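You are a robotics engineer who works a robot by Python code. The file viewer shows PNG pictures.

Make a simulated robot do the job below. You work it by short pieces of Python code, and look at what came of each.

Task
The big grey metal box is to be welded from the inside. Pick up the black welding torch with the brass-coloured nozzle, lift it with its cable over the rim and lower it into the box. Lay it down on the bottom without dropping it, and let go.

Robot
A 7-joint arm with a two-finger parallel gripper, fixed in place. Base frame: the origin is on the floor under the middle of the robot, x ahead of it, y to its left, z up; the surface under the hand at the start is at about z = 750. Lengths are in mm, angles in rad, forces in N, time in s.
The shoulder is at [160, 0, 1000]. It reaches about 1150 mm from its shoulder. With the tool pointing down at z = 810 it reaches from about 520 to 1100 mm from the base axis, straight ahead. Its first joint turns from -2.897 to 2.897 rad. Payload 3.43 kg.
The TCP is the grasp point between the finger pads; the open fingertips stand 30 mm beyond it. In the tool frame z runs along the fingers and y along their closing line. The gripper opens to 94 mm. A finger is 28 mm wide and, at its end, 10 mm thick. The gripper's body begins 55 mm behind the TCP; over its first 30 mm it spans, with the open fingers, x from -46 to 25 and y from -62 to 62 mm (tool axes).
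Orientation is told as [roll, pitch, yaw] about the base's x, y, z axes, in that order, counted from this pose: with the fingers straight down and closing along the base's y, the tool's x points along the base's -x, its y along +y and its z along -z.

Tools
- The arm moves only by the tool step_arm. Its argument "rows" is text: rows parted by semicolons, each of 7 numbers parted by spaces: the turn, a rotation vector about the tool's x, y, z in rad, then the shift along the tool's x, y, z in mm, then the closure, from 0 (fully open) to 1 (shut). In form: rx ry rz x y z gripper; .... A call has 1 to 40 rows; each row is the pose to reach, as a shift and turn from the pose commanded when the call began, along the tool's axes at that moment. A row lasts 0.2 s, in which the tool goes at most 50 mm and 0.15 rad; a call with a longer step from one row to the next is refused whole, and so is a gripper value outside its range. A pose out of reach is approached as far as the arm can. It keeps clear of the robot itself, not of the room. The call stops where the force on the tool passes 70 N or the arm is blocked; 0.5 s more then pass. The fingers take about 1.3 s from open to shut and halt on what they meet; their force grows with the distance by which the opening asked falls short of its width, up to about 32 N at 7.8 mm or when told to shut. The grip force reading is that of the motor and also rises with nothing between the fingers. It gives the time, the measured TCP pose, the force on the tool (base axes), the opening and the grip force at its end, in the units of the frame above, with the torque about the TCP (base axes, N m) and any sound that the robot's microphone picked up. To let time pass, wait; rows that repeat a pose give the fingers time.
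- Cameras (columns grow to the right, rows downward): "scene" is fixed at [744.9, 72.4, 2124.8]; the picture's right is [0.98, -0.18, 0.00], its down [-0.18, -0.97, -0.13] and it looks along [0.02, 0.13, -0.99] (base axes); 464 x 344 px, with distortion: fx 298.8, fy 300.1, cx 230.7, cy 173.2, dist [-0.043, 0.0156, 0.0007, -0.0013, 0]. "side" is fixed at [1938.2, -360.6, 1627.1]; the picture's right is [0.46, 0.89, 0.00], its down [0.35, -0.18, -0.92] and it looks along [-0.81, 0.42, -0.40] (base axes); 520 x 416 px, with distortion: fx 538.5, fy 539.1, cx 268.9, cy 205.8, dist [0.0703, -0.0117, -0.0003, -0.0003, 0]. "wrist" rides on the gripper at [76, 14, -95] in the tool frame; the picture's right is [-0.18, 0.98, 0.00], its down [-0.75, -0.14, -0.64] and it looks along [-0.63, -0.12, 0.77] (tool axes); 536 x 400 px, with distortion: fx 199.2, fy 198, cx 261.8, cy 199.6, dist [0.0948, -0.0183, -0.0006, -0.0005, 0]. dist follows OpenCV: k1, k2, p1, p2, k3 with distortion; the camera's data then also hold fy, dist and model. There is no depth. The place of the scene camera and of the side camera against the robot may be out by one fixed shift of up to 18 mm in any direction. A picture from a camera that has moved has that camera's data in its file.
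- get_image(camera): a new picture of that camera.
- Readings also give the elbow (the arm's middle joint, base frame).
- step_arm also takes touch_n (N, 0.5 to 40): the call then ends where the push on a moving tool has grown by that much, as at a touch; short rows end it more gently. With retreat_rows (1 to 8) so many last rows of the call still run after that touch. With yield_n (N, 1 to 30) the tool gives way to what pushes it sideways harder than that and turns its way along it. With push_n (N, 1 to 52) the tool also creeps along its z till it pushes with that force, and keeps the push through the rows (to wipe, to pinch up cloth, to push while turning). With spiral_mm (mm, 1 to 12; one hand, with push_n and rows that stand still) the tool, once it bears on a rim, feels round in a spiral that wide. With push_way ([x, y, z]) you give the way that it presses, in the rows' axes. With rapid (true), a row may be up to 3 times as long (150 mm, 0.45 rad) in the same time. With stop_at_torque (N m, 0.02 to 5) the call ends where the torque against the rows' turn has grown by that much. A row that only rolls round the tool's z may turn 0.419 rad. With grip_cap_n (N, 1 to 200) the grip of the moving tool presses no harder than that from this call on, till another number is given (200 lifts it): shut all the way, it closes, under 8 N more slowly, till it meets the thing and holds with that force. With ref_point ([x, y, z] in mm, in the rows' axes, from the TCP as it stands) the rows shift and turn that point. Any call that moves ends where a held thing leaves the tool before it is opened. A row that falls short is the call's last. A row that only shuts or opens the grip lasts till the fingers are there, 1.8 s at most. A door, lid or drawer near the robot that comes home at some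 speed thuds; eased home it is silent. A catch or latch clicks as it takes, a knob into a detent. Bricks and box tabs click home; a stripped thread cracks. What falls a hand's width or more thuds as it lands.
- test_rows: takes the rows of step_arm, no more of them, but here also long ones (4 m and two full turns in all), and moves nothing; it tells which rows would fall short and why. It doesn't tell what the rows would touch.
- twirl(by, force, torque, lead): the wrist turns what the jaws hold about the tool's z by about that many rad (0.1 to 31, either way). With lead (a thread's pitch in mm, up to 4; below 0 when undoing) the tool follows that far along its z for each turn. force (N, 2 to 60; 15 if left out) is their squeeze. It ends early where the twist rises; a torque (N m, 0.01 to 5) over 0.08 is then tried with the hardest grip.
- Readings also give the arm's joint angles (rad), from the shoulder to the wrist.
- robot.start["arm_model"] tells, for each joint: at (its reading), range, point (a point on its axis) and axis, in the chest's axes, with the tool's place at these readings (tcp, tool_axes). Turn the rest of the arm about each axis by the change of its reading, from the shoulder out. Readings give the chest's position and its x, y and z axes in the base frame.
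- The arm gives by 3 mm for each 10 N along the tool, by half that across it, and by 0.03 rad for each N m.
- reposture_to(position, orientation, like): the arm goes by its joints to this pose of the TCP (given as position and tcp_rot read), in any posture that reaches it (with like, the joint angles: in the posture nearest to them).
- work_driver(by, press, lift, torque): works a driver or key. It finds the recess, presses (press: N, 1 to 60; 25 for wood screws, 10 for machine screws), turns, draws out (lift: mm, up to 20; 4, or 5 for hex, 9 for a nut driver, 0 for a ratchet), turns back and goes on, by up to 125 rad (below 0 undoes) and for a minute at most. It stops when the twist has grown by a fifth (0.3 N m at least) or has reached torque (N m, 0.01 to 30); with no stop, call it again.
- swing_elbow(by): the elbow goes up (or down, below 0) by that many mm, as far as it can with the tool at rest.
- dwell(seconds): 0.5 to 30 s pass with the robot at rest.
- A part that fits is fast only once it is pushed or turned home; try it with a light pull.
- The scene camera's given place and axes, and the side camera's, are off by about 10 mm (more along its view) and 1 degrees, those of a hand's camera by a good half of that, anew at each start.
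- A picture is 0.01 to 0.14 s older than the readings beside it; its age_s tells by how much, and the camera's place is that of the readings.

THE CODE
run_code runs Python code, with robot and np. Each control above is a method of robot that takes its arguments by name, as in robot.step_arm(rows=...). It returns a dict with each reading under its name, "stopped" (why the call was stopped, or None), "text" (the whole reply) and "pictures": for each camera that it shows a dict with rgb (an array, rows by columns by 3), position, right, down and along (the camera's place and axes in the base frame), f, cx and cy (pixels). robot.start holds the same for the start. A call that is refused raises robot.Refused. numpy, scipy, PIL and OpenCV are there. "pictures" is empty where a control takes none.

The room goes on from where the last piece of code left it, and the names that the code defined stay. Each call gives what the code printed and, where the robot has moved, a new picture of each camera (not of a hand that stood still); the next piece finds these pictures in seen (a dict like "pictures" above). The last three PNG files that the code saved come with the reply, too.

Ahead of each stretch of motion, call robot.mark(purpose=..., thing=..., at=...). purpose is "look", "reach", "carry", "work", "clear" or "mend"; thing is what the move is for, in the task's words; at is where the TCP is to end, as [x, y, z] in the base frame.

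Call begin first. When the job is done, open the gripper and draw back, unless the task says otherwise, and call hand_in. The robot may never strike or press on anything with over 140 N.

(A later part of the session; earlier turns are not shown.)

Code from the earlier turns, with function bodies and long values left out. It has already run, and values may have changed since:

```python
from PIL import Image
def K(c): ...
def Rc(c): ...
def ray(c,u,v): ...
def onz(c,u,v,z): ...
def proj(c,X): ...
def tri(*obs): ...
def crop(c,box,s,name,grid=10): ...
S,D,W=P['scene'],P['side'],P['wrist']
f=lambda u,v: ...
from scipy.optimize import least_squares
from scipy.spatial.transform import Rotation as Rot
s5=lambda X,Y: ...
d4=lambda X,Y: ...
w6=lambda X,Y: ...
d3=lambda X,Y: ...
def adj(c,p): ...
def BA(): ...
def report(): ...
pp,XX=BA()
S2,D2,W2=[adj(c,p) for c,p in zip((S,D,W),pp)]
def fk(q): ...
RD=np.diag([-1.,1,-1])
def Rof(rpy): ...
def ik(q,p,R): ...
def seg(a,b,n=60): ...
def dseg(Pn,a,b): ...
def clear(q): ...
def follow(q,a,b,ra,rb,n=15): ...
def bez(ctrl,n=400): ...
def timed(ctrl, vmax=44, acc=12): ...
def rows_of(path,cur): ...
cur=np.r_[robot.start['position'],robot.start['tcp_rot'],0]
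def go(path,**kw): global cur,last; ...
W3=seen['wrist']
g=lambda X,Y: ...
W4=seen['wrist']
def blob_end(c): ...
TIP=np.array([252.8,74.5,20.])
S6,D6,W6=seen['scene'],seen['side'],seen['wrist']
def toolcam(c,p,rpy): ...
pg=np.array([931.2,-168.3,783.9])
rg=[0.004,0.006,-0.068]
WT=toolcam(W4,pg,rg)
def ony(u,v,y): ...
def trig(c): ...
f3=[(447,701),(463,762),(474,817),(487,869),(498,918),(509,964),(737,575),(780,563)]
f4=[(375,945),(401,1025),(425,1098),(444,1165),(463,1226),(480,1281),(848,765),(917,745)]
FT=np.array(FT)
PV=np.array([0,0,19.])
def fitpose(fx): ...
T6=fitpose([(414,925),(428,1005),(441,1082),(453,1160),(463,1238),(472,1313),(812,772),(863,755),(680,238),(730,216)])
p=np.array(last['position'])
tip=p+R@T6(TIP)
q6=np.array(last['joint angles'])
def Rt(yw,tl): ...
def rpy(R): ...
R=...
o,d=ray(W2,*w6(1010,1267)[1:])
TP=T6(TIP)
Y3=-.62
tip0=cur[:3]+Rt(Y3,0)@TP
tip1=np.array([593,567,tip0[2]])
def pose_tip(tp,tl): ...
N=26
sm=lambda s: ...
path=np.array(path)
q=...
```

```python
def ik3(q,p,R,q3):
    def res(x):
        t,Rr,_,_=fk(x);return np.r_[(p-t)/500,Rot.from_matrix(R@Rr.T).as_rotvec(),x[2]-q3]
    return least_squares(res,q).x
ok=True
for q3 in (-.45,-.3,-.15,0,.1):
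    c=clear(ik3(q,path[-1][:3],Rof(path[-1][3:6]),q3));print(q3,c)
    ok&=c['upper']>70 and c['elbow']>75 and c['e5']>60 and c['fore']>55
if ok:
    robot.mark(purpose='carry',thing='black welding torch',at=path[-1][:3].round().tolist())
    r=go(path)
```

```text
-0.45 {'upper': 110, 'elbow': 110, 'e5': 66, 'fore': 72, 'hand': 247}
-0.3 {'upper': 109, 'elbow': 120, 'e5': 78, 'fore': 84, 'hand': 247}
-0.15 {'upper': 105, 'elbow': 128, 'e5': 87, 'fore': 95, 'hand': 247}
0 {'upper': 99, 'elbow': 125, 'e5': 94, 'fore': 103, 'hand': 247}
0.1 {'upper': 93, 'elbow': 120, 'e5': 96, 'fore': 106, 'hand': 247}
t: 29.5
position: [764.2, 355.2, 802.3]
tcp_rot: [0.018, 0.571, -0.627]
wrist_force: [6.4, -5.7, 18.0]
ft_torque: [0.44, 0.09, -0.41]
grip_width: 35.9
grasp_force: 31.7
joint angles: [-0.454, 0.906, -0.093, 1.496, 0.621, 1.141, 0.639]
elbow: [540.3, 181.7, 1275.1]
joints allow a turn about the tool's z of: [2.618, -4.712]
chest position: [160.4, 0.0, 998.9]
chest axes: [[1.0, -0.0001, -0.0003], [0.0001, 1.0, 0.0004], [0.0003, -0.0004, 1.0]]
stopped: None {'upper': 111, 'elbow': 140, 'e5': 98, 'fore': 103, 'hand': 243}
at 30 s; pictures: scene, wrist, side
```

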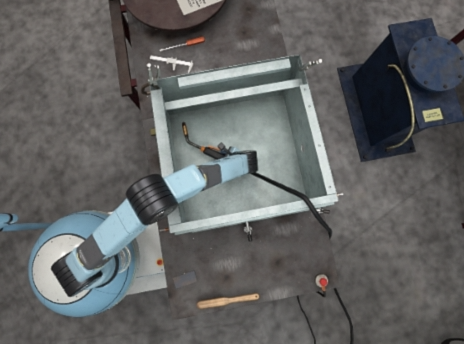

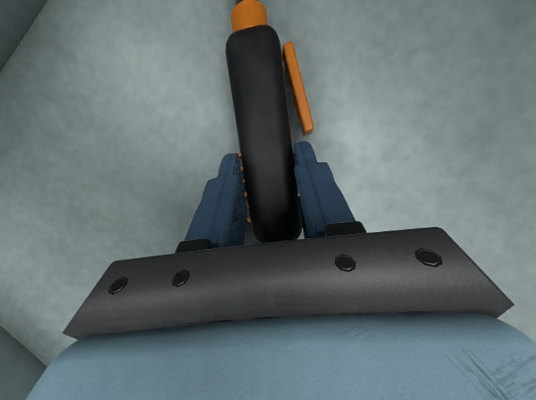

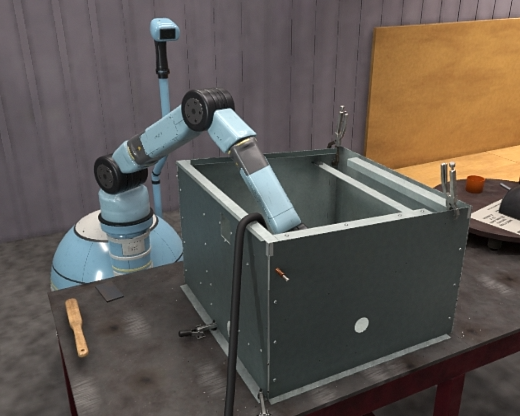

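```python
S7,D7,W7=seen['scene'],seen['side'],seen['wrist']
crop(W7,(170,0,370,250),6,'a.png');crop(S7,(150,90,370,280),7,'b.png');crop(D7,(130,70,380,330),5,'c.png',20)
```

```text
at 30 s; pictures: a.png, b.png, c.png
```

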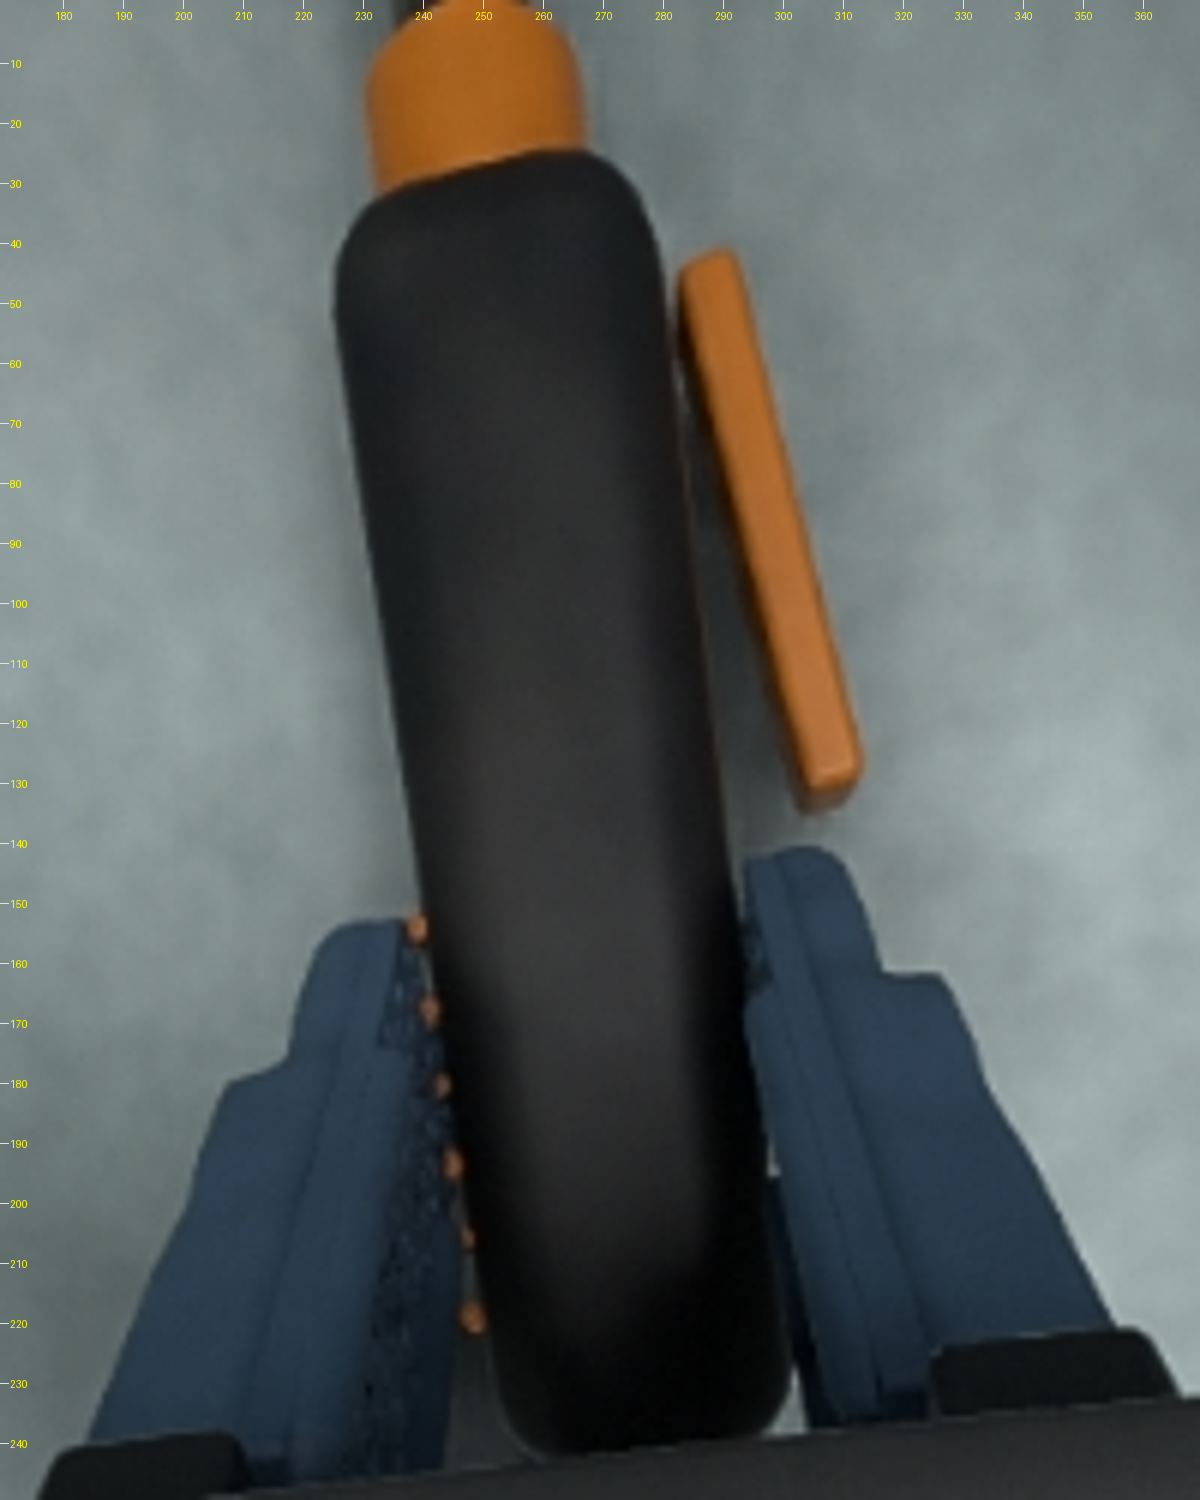

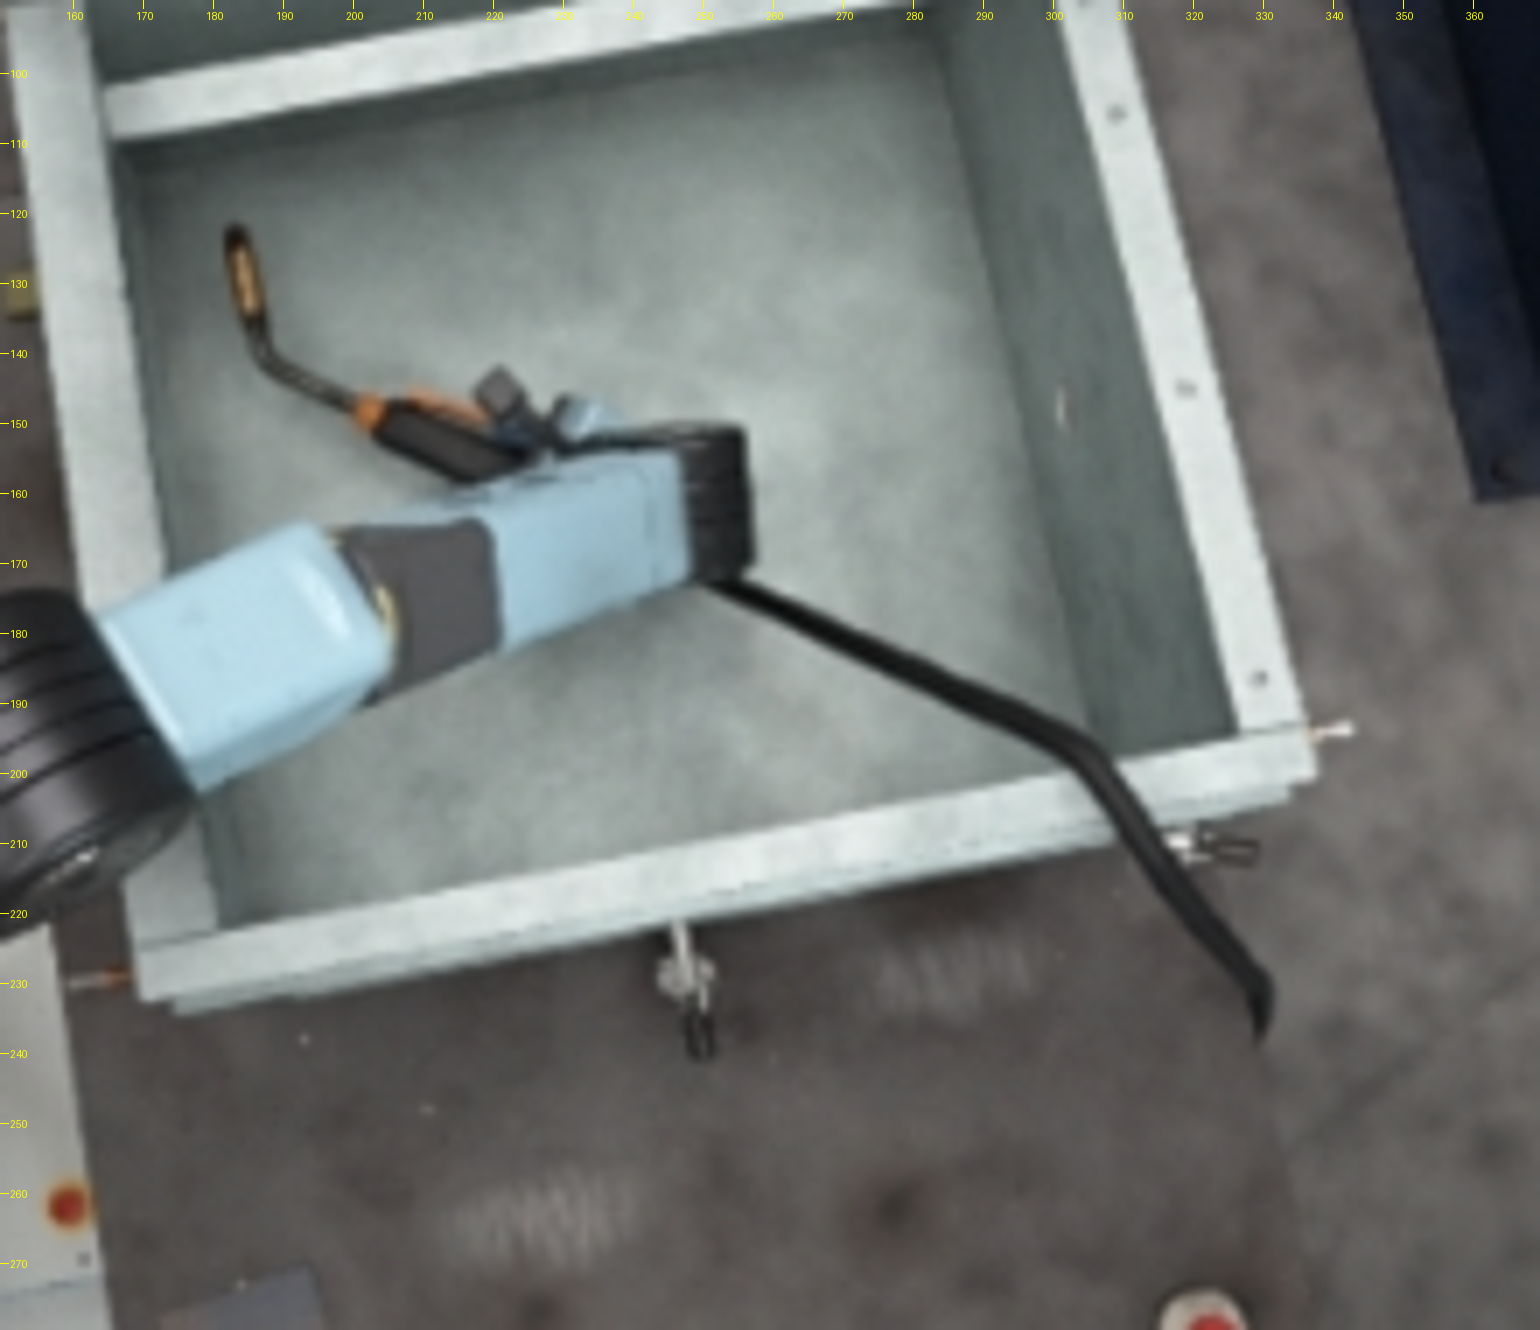

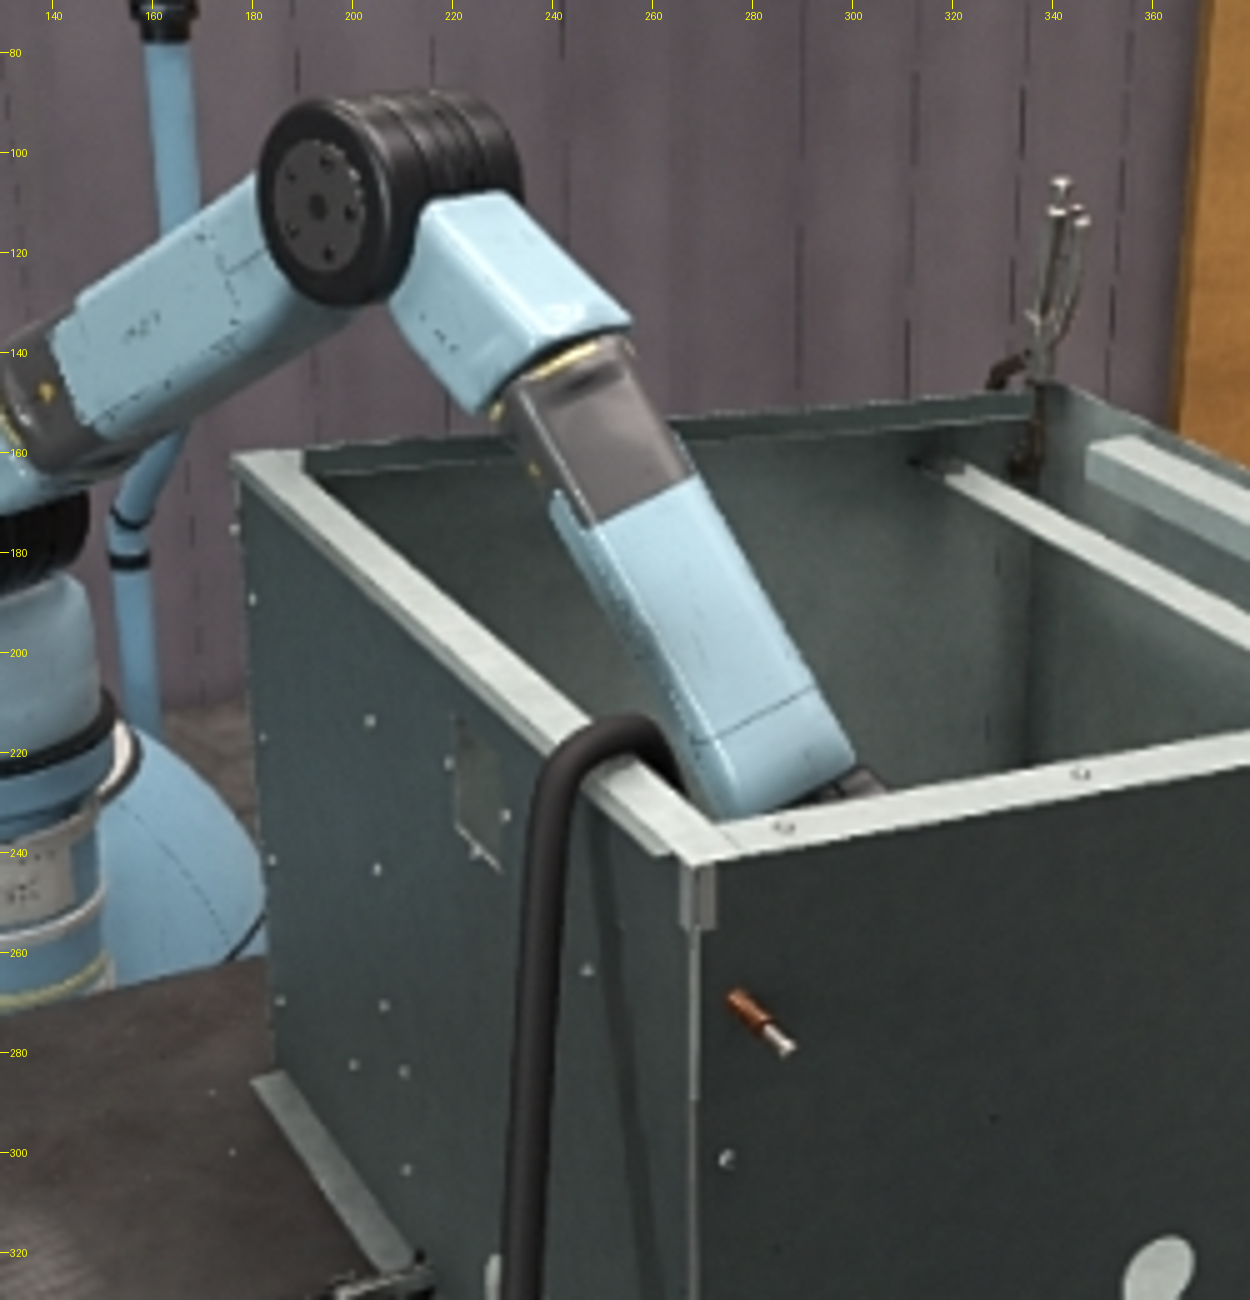

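```python
T7=fitpose([(417,928),(430,1008),(442,1085),(453,1163),(466,1240),(472,1318),(810,782),(862,768),(680,270),(730,247)])
p=np.array(last['position']);R=Rof(last['tcp_rot']);print((p+R@T7(TIP)).round(1),(p+R@T7(PV)).round(1),onz(S2,183,122.5,760).round())
Y4=-.68
end=np.r_[808,312,790,rpy(Rt(Y4,.59)),1]
path=timed([cur,end],vmax=12,acc=3)
q=np.array(last['joint angles'])
for w in path: q=ik(q,w[:3],Rof(w[3:6]))
c=clear(q);print(c,clear(ik(q,end[:3]-[0,0,8],Rof(end[3:6]))))
if min(c.values())>72:
    robot.mark(purpose='carry',thing='black welding torch',at=[808,312,790])
    r=go(path)
```

```text
rot deg [ -0.7 -38.1  -0.6] shift [-7.8  0.2  0.8] cost 2.57 trigger end [24.4 33.  35.6]
[602.1 566.9 758.7] [761.2 358.1 781.4] [601. 566. 760.]
{'upper': 78, 'elbow': 108, 'e5': 90, 'fore': 92, 'hand': 224} {'upper': 73, 'elbow': 103, 'e5': 86, 'fore': 92, 'hand': 231}
t: 31.9
position: [806.8, 311.7, 796.9]
tcp_rot: [0.0, 0.606, -0.681]
wrist_force: [-0.3, 1.2, 3.1]
ft_torque: [0.4, 0.35, -0.02]
grip_width: 35.9
grasp_force: 32.4
joint angles: [-0.374, 0.965, -0.101, 1.396, 0.616, 1.229, 0.637]
elbow: [564.1, 152.0, 1249.3]
joints allow a turn about the tool's z of: [2.618, -4.712]
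chest position: [160.7, 0.3, 998.8]
chest axes: [[1.0, 0.0, -0.0007], [0.0, 1.0, 0.0], [0.0007, 0.0, 1.0]]
stopped: None {'upper': 81, 'elbow': 112, 'e5': 93, 'fore': 91, 'hand': 218}
at 32 s; pictures: scene, wrist, side
```

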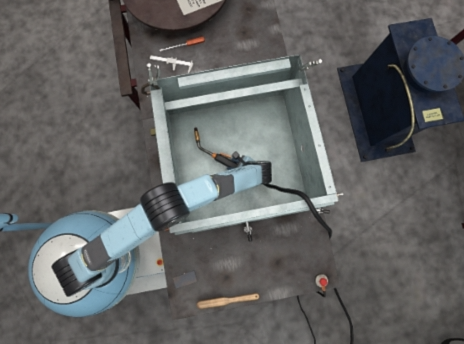

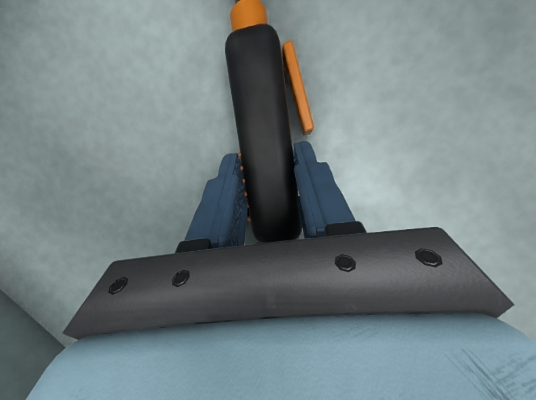

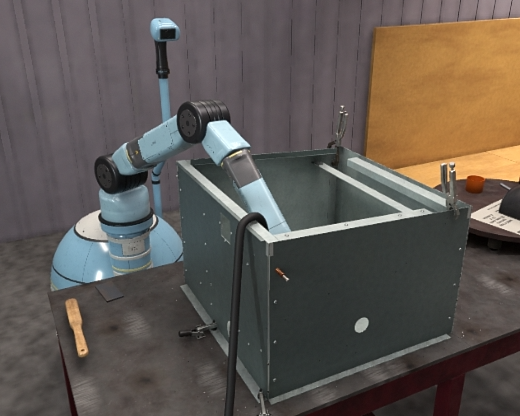

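```python
S8,D8,W8=seen['scene'],seen['side'],seen['wrist']
crop(S8,(150,90,370,280),7,'b.png');crop(D8,(130,70,380,330),5,'c.png',20)
F=[]
for i in range(8):
    x=robot.get_image(camera='wrist')
    if 'wrist_force' in x: F.append(np.r_[x['wrist_force'],x['ft_torque']])
    else: print(x.keys());break
if F: print(np.mean(F,0).round(2),np.std(F,0).round(2))
from scipy.optimize import minimize
def rod(L,h,zt,EI,w=4.7,th0=0,n=30):
    # planar cable from the torch's tail to the rim; returns pull (H,V) and moment on the tail
    ds=L/n;H=1.152-zt
    def solve(h,H,th0,x0=None):
        def E(t):
            z=np.cumsum(np.sin(t))*ds-np.sin(t)*ds/2
            return EI/ds*(t[0]-th0)**2+EI/2/ds*np.sum(np.diff(t)**2)+w*ds*np.sum(z-H)+4*np.sqrt(EI*6)*(1-np.cos((t[-1]+.85)/2))
        o=minimize(E,np.arctan2(H,h)+.3*np.sin(np.linspace(-1.5,3.5,n)) if x0 is None else x0,method='SLSQP',constraints={'type':'eq','fun':lambda t:[np.cos(t).sum()*ds-h,np.sin(t).sum()*ds-H]},options=dict(ftol=1e-12,maxiter=300));return o
    o=solve(h,H,th0);e=2e-4
    return (solve(h+e,H,th0,o.x).fun-o.fun)/e,(solve(h,H+e,th0,o.x).fun-o.fun)/e,-(solve(h,H,th0+1e-3,o.x).fun-o.fun)/1e-3
for EI,L in ((.008,.452),(.015,.455)):
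    print('EI',EI,'far',np.round(rod(L,.255,.790,EI,th0=.09),2),'now',np.round(rod(L,.193,.781,EI,th0=.06),2))
    for dL in (0,.035):
        print(dL,[(h,np.round(rod(L+dL,h,.767,EI),2).tolist()) for h in (.19,.15,.11,.07)])
```

```text
dict_keys(['stopped', 'text', 'taken', 'pictures'])
EI 0.008 far [4.41 7.16 0.23] now [0.02 0.77 0.12]
0 [(0.19, [0.87, 3.11, 0.2]), (0.15, [-0.19, 1.04, 0.15]), (0.11, [-0.55, 0.38, 0.14]), (0.07, [-0.75, 0.15, 0.14])]
0.035 [(0.19, [-0.38, -0.41, 0.07]), (0.15, [-0.56, -0.75, 0.06]), (0.11, [-0.64, -0.92, 0.06]), (0.07, [-0.7, -0.98, 0.07])]
EI 0.015 far [3.86 7.13 0.33] now [-0.38  0.88  0.2 ]
0 [(0.19, [0.65, 3.81, 0.32]), (0.15, [-0.61, 1.3, 0.25]), (0.11, [-1.05, 0.44, 0.24]), (0.07, [-1.3, 0.15, 0.25])]
0.035 [(0.19, [-0.84, -0.63, 0.13]), (0.15, [-1.04, -1.11, 0.12]), (0.11, [-1.12, -1.34, 0.13]), (0.07, [-1.18, -1.39, 0.14])]
at 32 s; pictures: b.png, c.png
```

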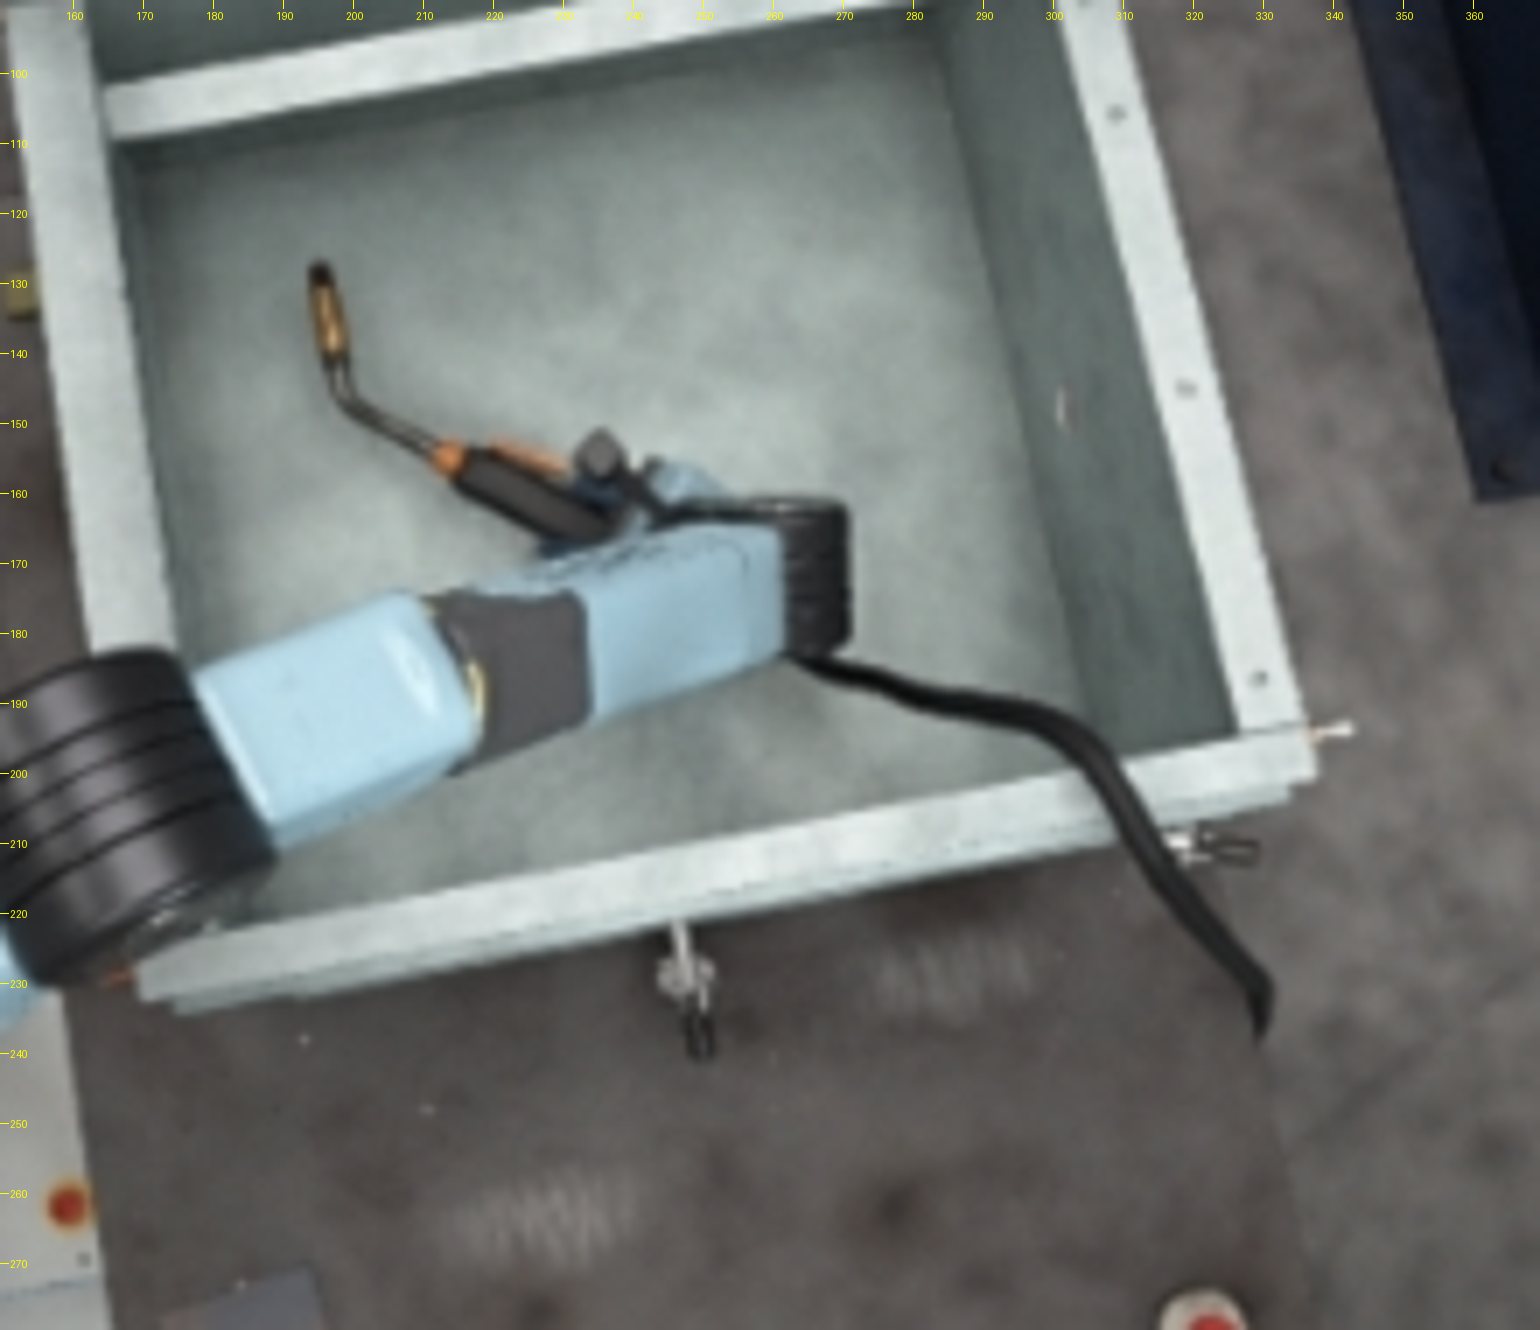

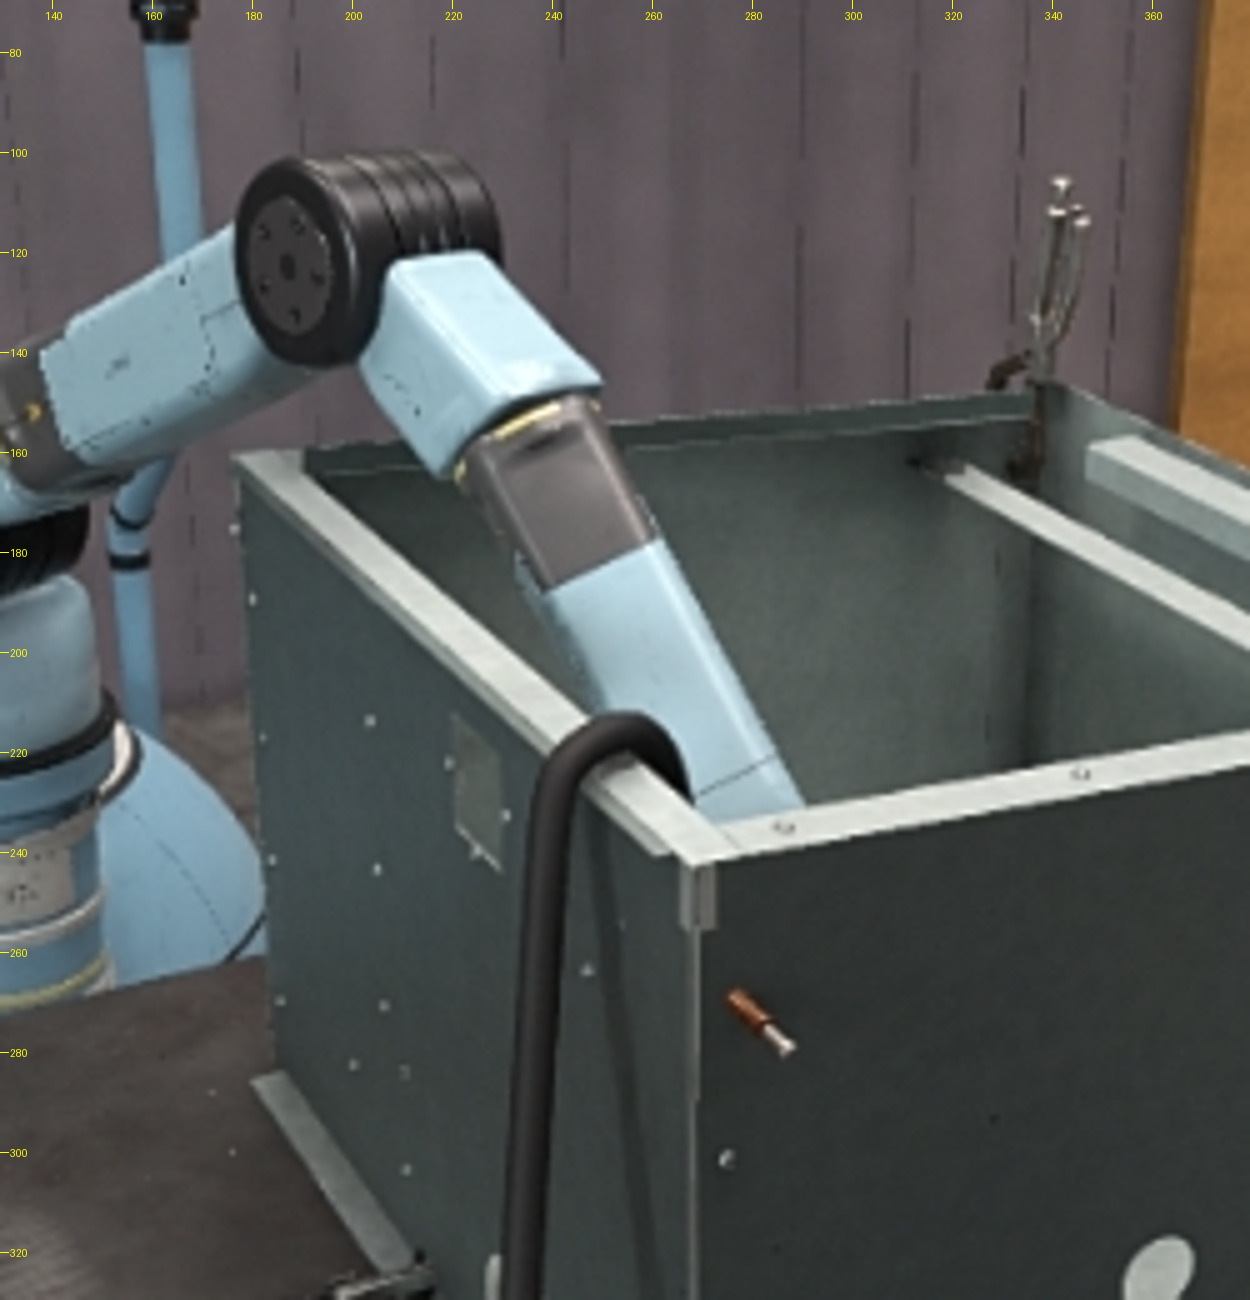

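```python
Y5=-.70
end=np.r_[838,279,786,rpy(Rt(Y5,.40)),1]
path=timed([cur,np.r_[824,295,791,rpy(Rt(-.69,.48)),1],end],vmax=9,acc=3)
q=np.array(last['joint angles']);m=999
for w in path: q=ik(q,w[:3],Rof(w[3:6]));m=min(m,*clear(q).values())
print(len(path),m,clear(q))
if m>72:
    robot.mark(purpose='carry',thing='black welding torch',at=[838,279,786])
    r=go(path)
```

```text
10 78 {'upper': 86, 'elbow': 112, 'e5': 95, 'fore': 94, 'hand': 205}
t: 34.2
position: [839.0, 280.9, 794.5]
tcp_rot: [-0.002, 0.424, -0.694]
wrist_force: [-2.3, 2.3, 8.9]
ft_torque: [0.57, 0.63, 0.26]
grip_width: 35.7
grasp_force: 32.3
joint angles: [-0.414, 0.949, -0.195, 1.393, 0.564, 1.134, 0.646]
elbow: [556.0, 167.6, 1256.9]
joints allow a turn about the tool's z of: [2.618, -4.712]
chest position: [160.4, 0.2, 998.9]
chest axes: [[1.0, 0.0, -0.0004], [0.0, 1.0, 0.0001], [0.0004, -0.0001, 1.0]]
stopped: None {'upper': 90, 'elbow': 115, 'e5': 99, 'fore': 95, 'hand': 196}
at 34 s; pictures: scene, wrist, side
```

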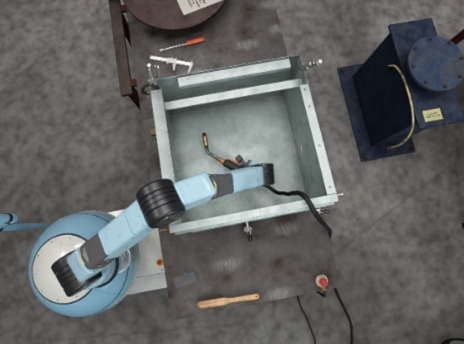

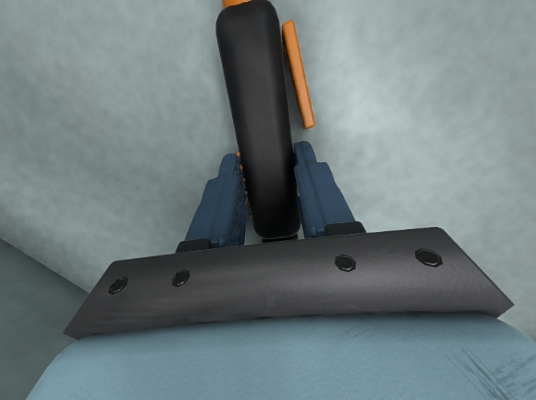

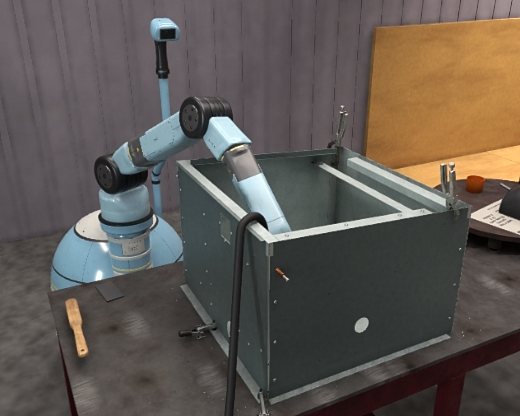

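```python
S9,D9,W9=seen['scene'],seen['side'],seen['wrist']
crop(W9,(170,0,370,250),6,'a.png');crop(S9,(150,90,370,280),7,'b.png')
```

```text
at 34 s; pictures: a.png, b.png
```

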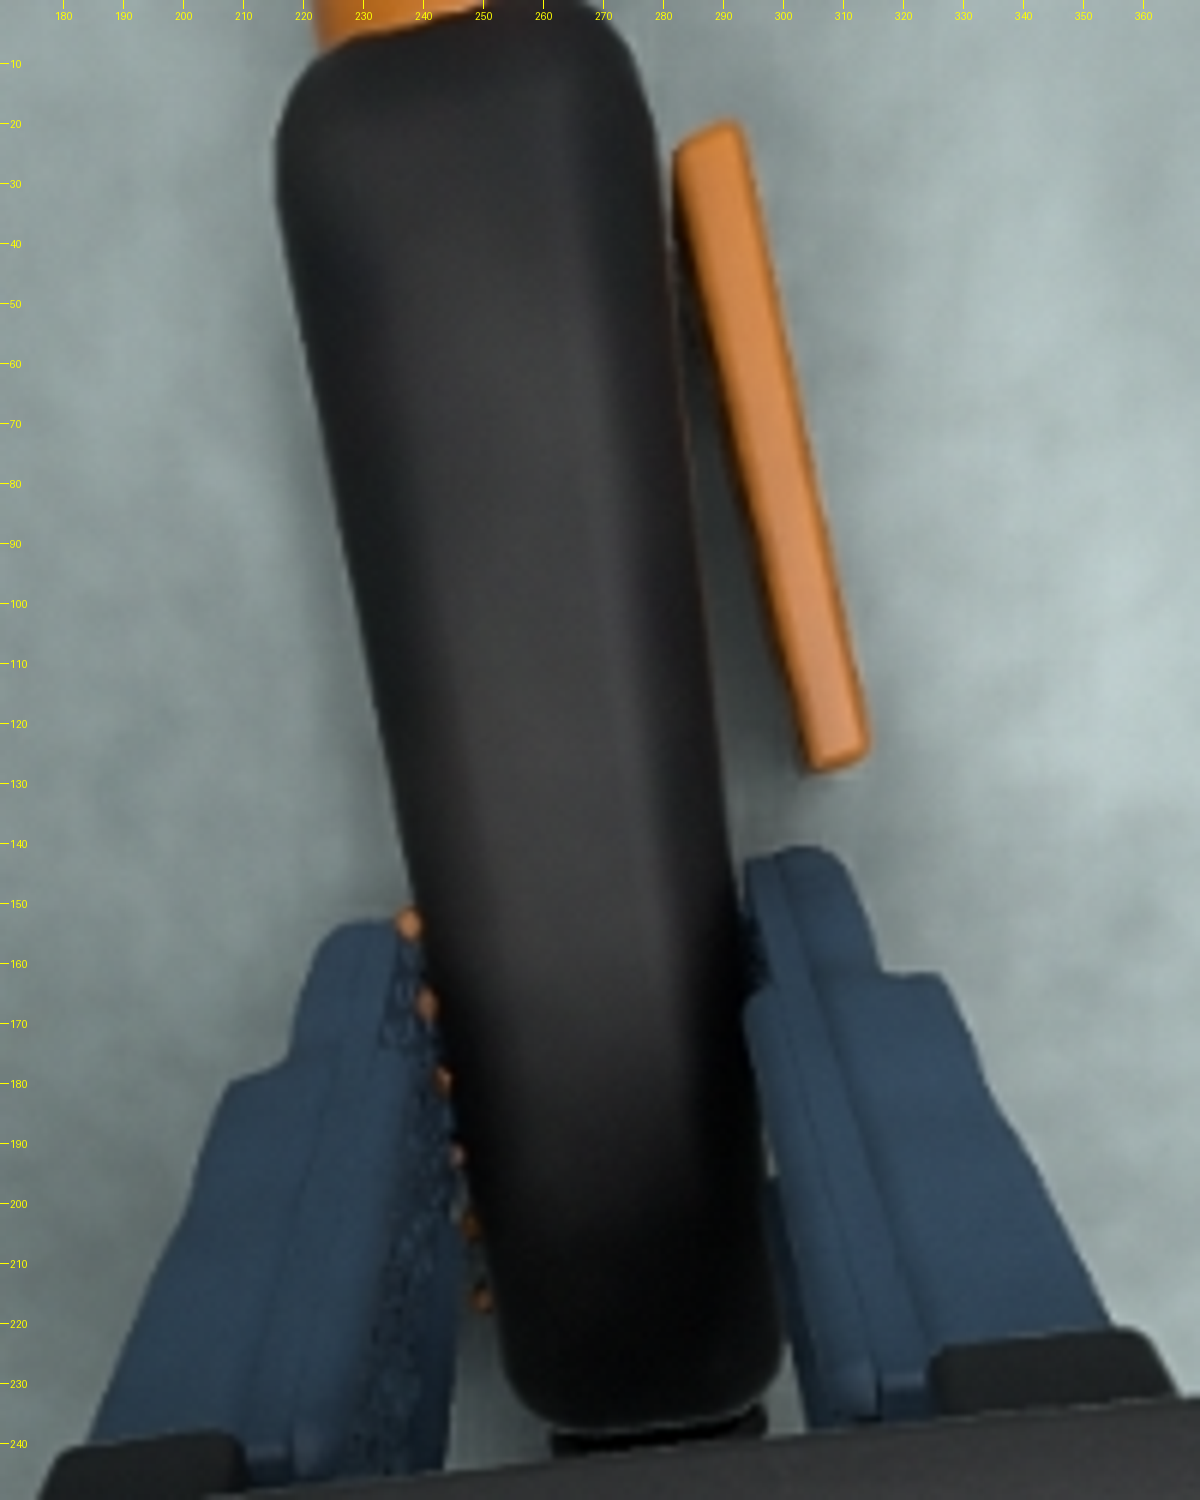

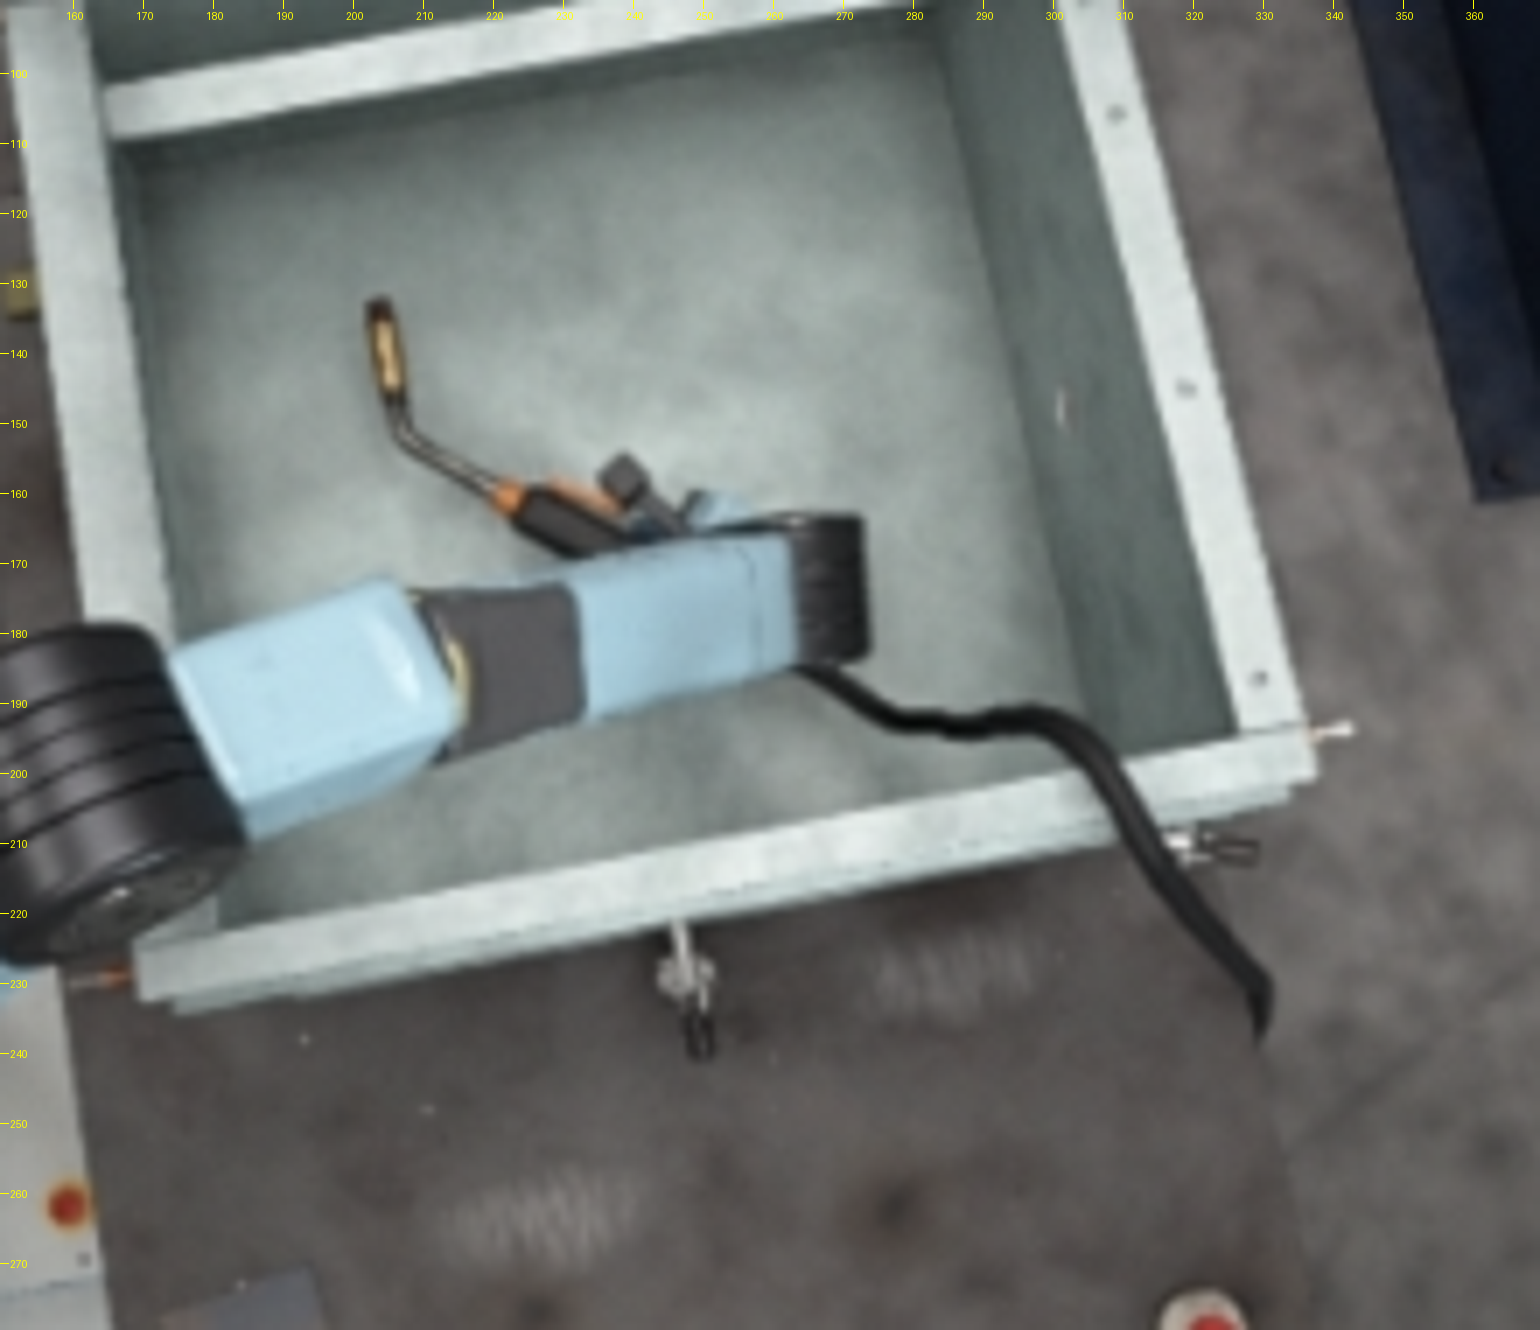

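```python
T9=fitpose([(407,923),(426,1003),(442,1080),(457,1155),(470,1228),(481,1299),(813,768),(868,750),(676,148),(735,119)])
p=np.array(last['position']);R=Rof(last['tcp_rot']);zs=[(p+R@T9(np.array(X))).round(1) for X in (TIP,[100,0,19.],PV,[-35,0,19.])];print(zs)
if zs[2][2]<777:
    robot.mark(purpose='clear',thing='black welding torch',at=[838,279,790])
    path=[]
    for dz in (0,1.5,3,4):
        w=cur.copy();w[2]+=dz;w[6]=.15;path.append(w)
    r=go(path)
```

```text
rot deg [ -0.4 -25.2  -0.4] shift [-7.6 -0.1  5.3] cost 2.04 trigger end [27.3 32.8 32.5]
[array([688.5, 500.8, 764.8]), array([759.3, 346.2, 767.7]), array([836.5, 282.8, 769.3]), array([863.6, 260.6, 769.8])]
t: 37.0
position: [837.1, 279.0, 793.1]
tcp_rot: [0.0, 0.4, -0.703]
wrist_force: [-0.1, -0.1, 0.0]
ft_torque: [-0.03, -0.01, -0.03]
grip_width: 79.5
grasp_force: 0.1
joint angles: [-0.424, 0.946, -0.202, 1.41, 0.559, 1.105, 0.654]
elbow: [553.7, 170.0, 1256.5]
joints allow a turn about the tool's z of: [2.618, -4.712]
chest position: [160.8, 0.3, 998.8]
chest axes: [[1.0, 0.0, -0.0008], [0.0, 1.0, 0.0], [0.0008, 0.0, 1.0]]
stopped: None {'upper': 92, 'elbow': 116, 'e5': 98, 'fore': 98, 'hand': 200}
at 37 s; pictures: scene, wrist, side
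```

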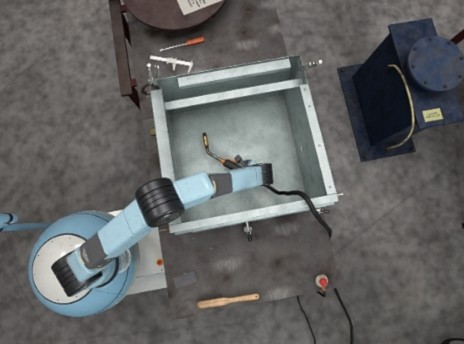

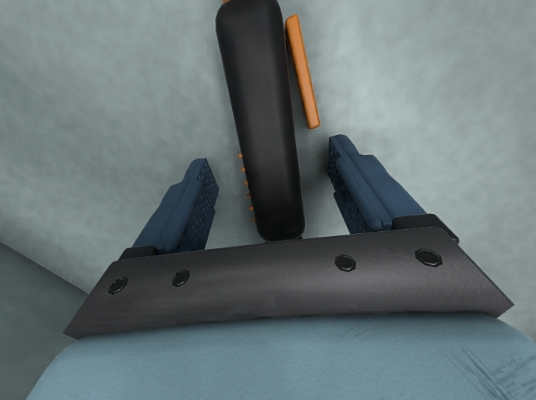

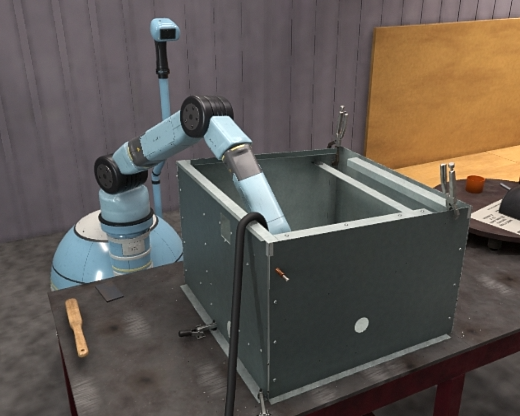

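```python
WA=seen['wrist']
path=timed([cur,np.r_[838,279,900,rpy(Rt(Y5,.3)),.1],[815,290,1100,0,0,Y5,0],[780,285,1310,0,0,Y5,0]],vmax=40,acc=8)
q=np.array(last['joint angles']);m=999
for w in path: q=ik(q,w[:3],Rof(w[3:6]));m=min(m,*clear(q).values())
print(m)
if m>80:
    robot.mark(purpose='clear',thing='black welding torch',at=[780,285,1310])
    r=go(path)
```

```text
94
t: 41.0
position: [779.4, 287.3, 1312.5]
tcp_rot: [-0.002, 0.005, -0.698]
wrist_force: [-0.4, 0.1, -0.1]
ft_torque: [-0.01, 0.0, 0.0]
grip_width: 93.5
grasp_force: 0.1
joint angles: [-0.667, 0.452, -0.405, 1.047, 0.178, 1.679, 1.014]
elbow: [368.4, 144.1, 1431.9]
joints allow a turn about the tool's z of: [2.269, -4.189]
chest position: [160.6, 0.3, 998.8]
chest axes: [[1.0, 0.0, -0.0007], [0.0, 1.0, -0.0001], [0.0007, 0.0001, 1.0]]
stopped: None {'upper': 263, 'elbow': 337, 'e5': 338, 'fore': 356, 'hand': 251}
at 41 s; pictures: scene, wrist, side
```

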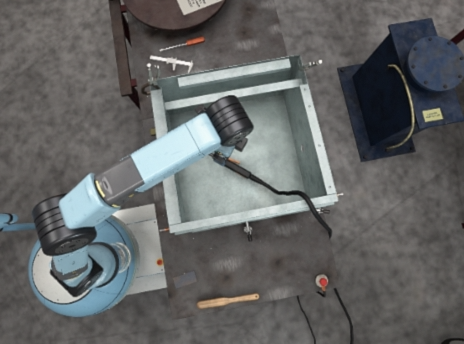

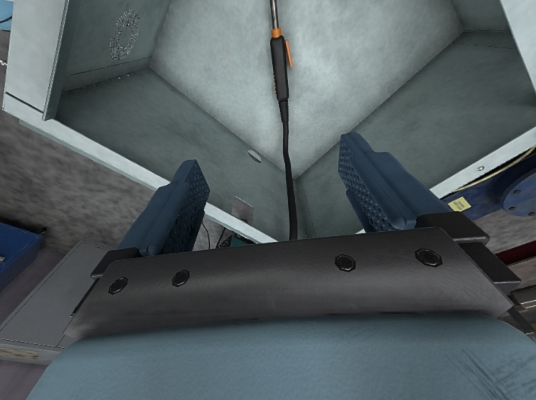

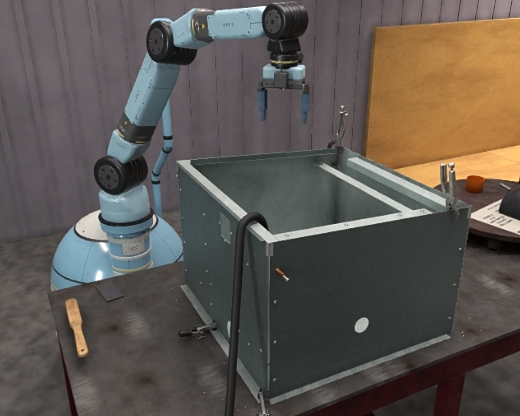

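```python
SE,WE=seen['scene'],seen['wrist']
print(proj(adj(WE,pp[2]),np.array(zs)).round(1),proj(S2,np.array(zs)).round(1))
crop(WE,(220,0,340,160),7,'a.png')
Image.fromarray(np.hstack([S['rgb'][20:330,130:380],SE['rgb'][20:330,130:380]])).resize((1500,930),Image.LANCZOS).save('b.png')
```

```text
[[304.2 -82.9]
 [275.8  39.1]
 [280.9  87. ]
 [282.5 101. ]] [[203.4 131.9]
 [224.2 160.9]
 [243.3 171.1]
 [250.  174.7]]
at 41 s; pictures: a.png, b.png
```

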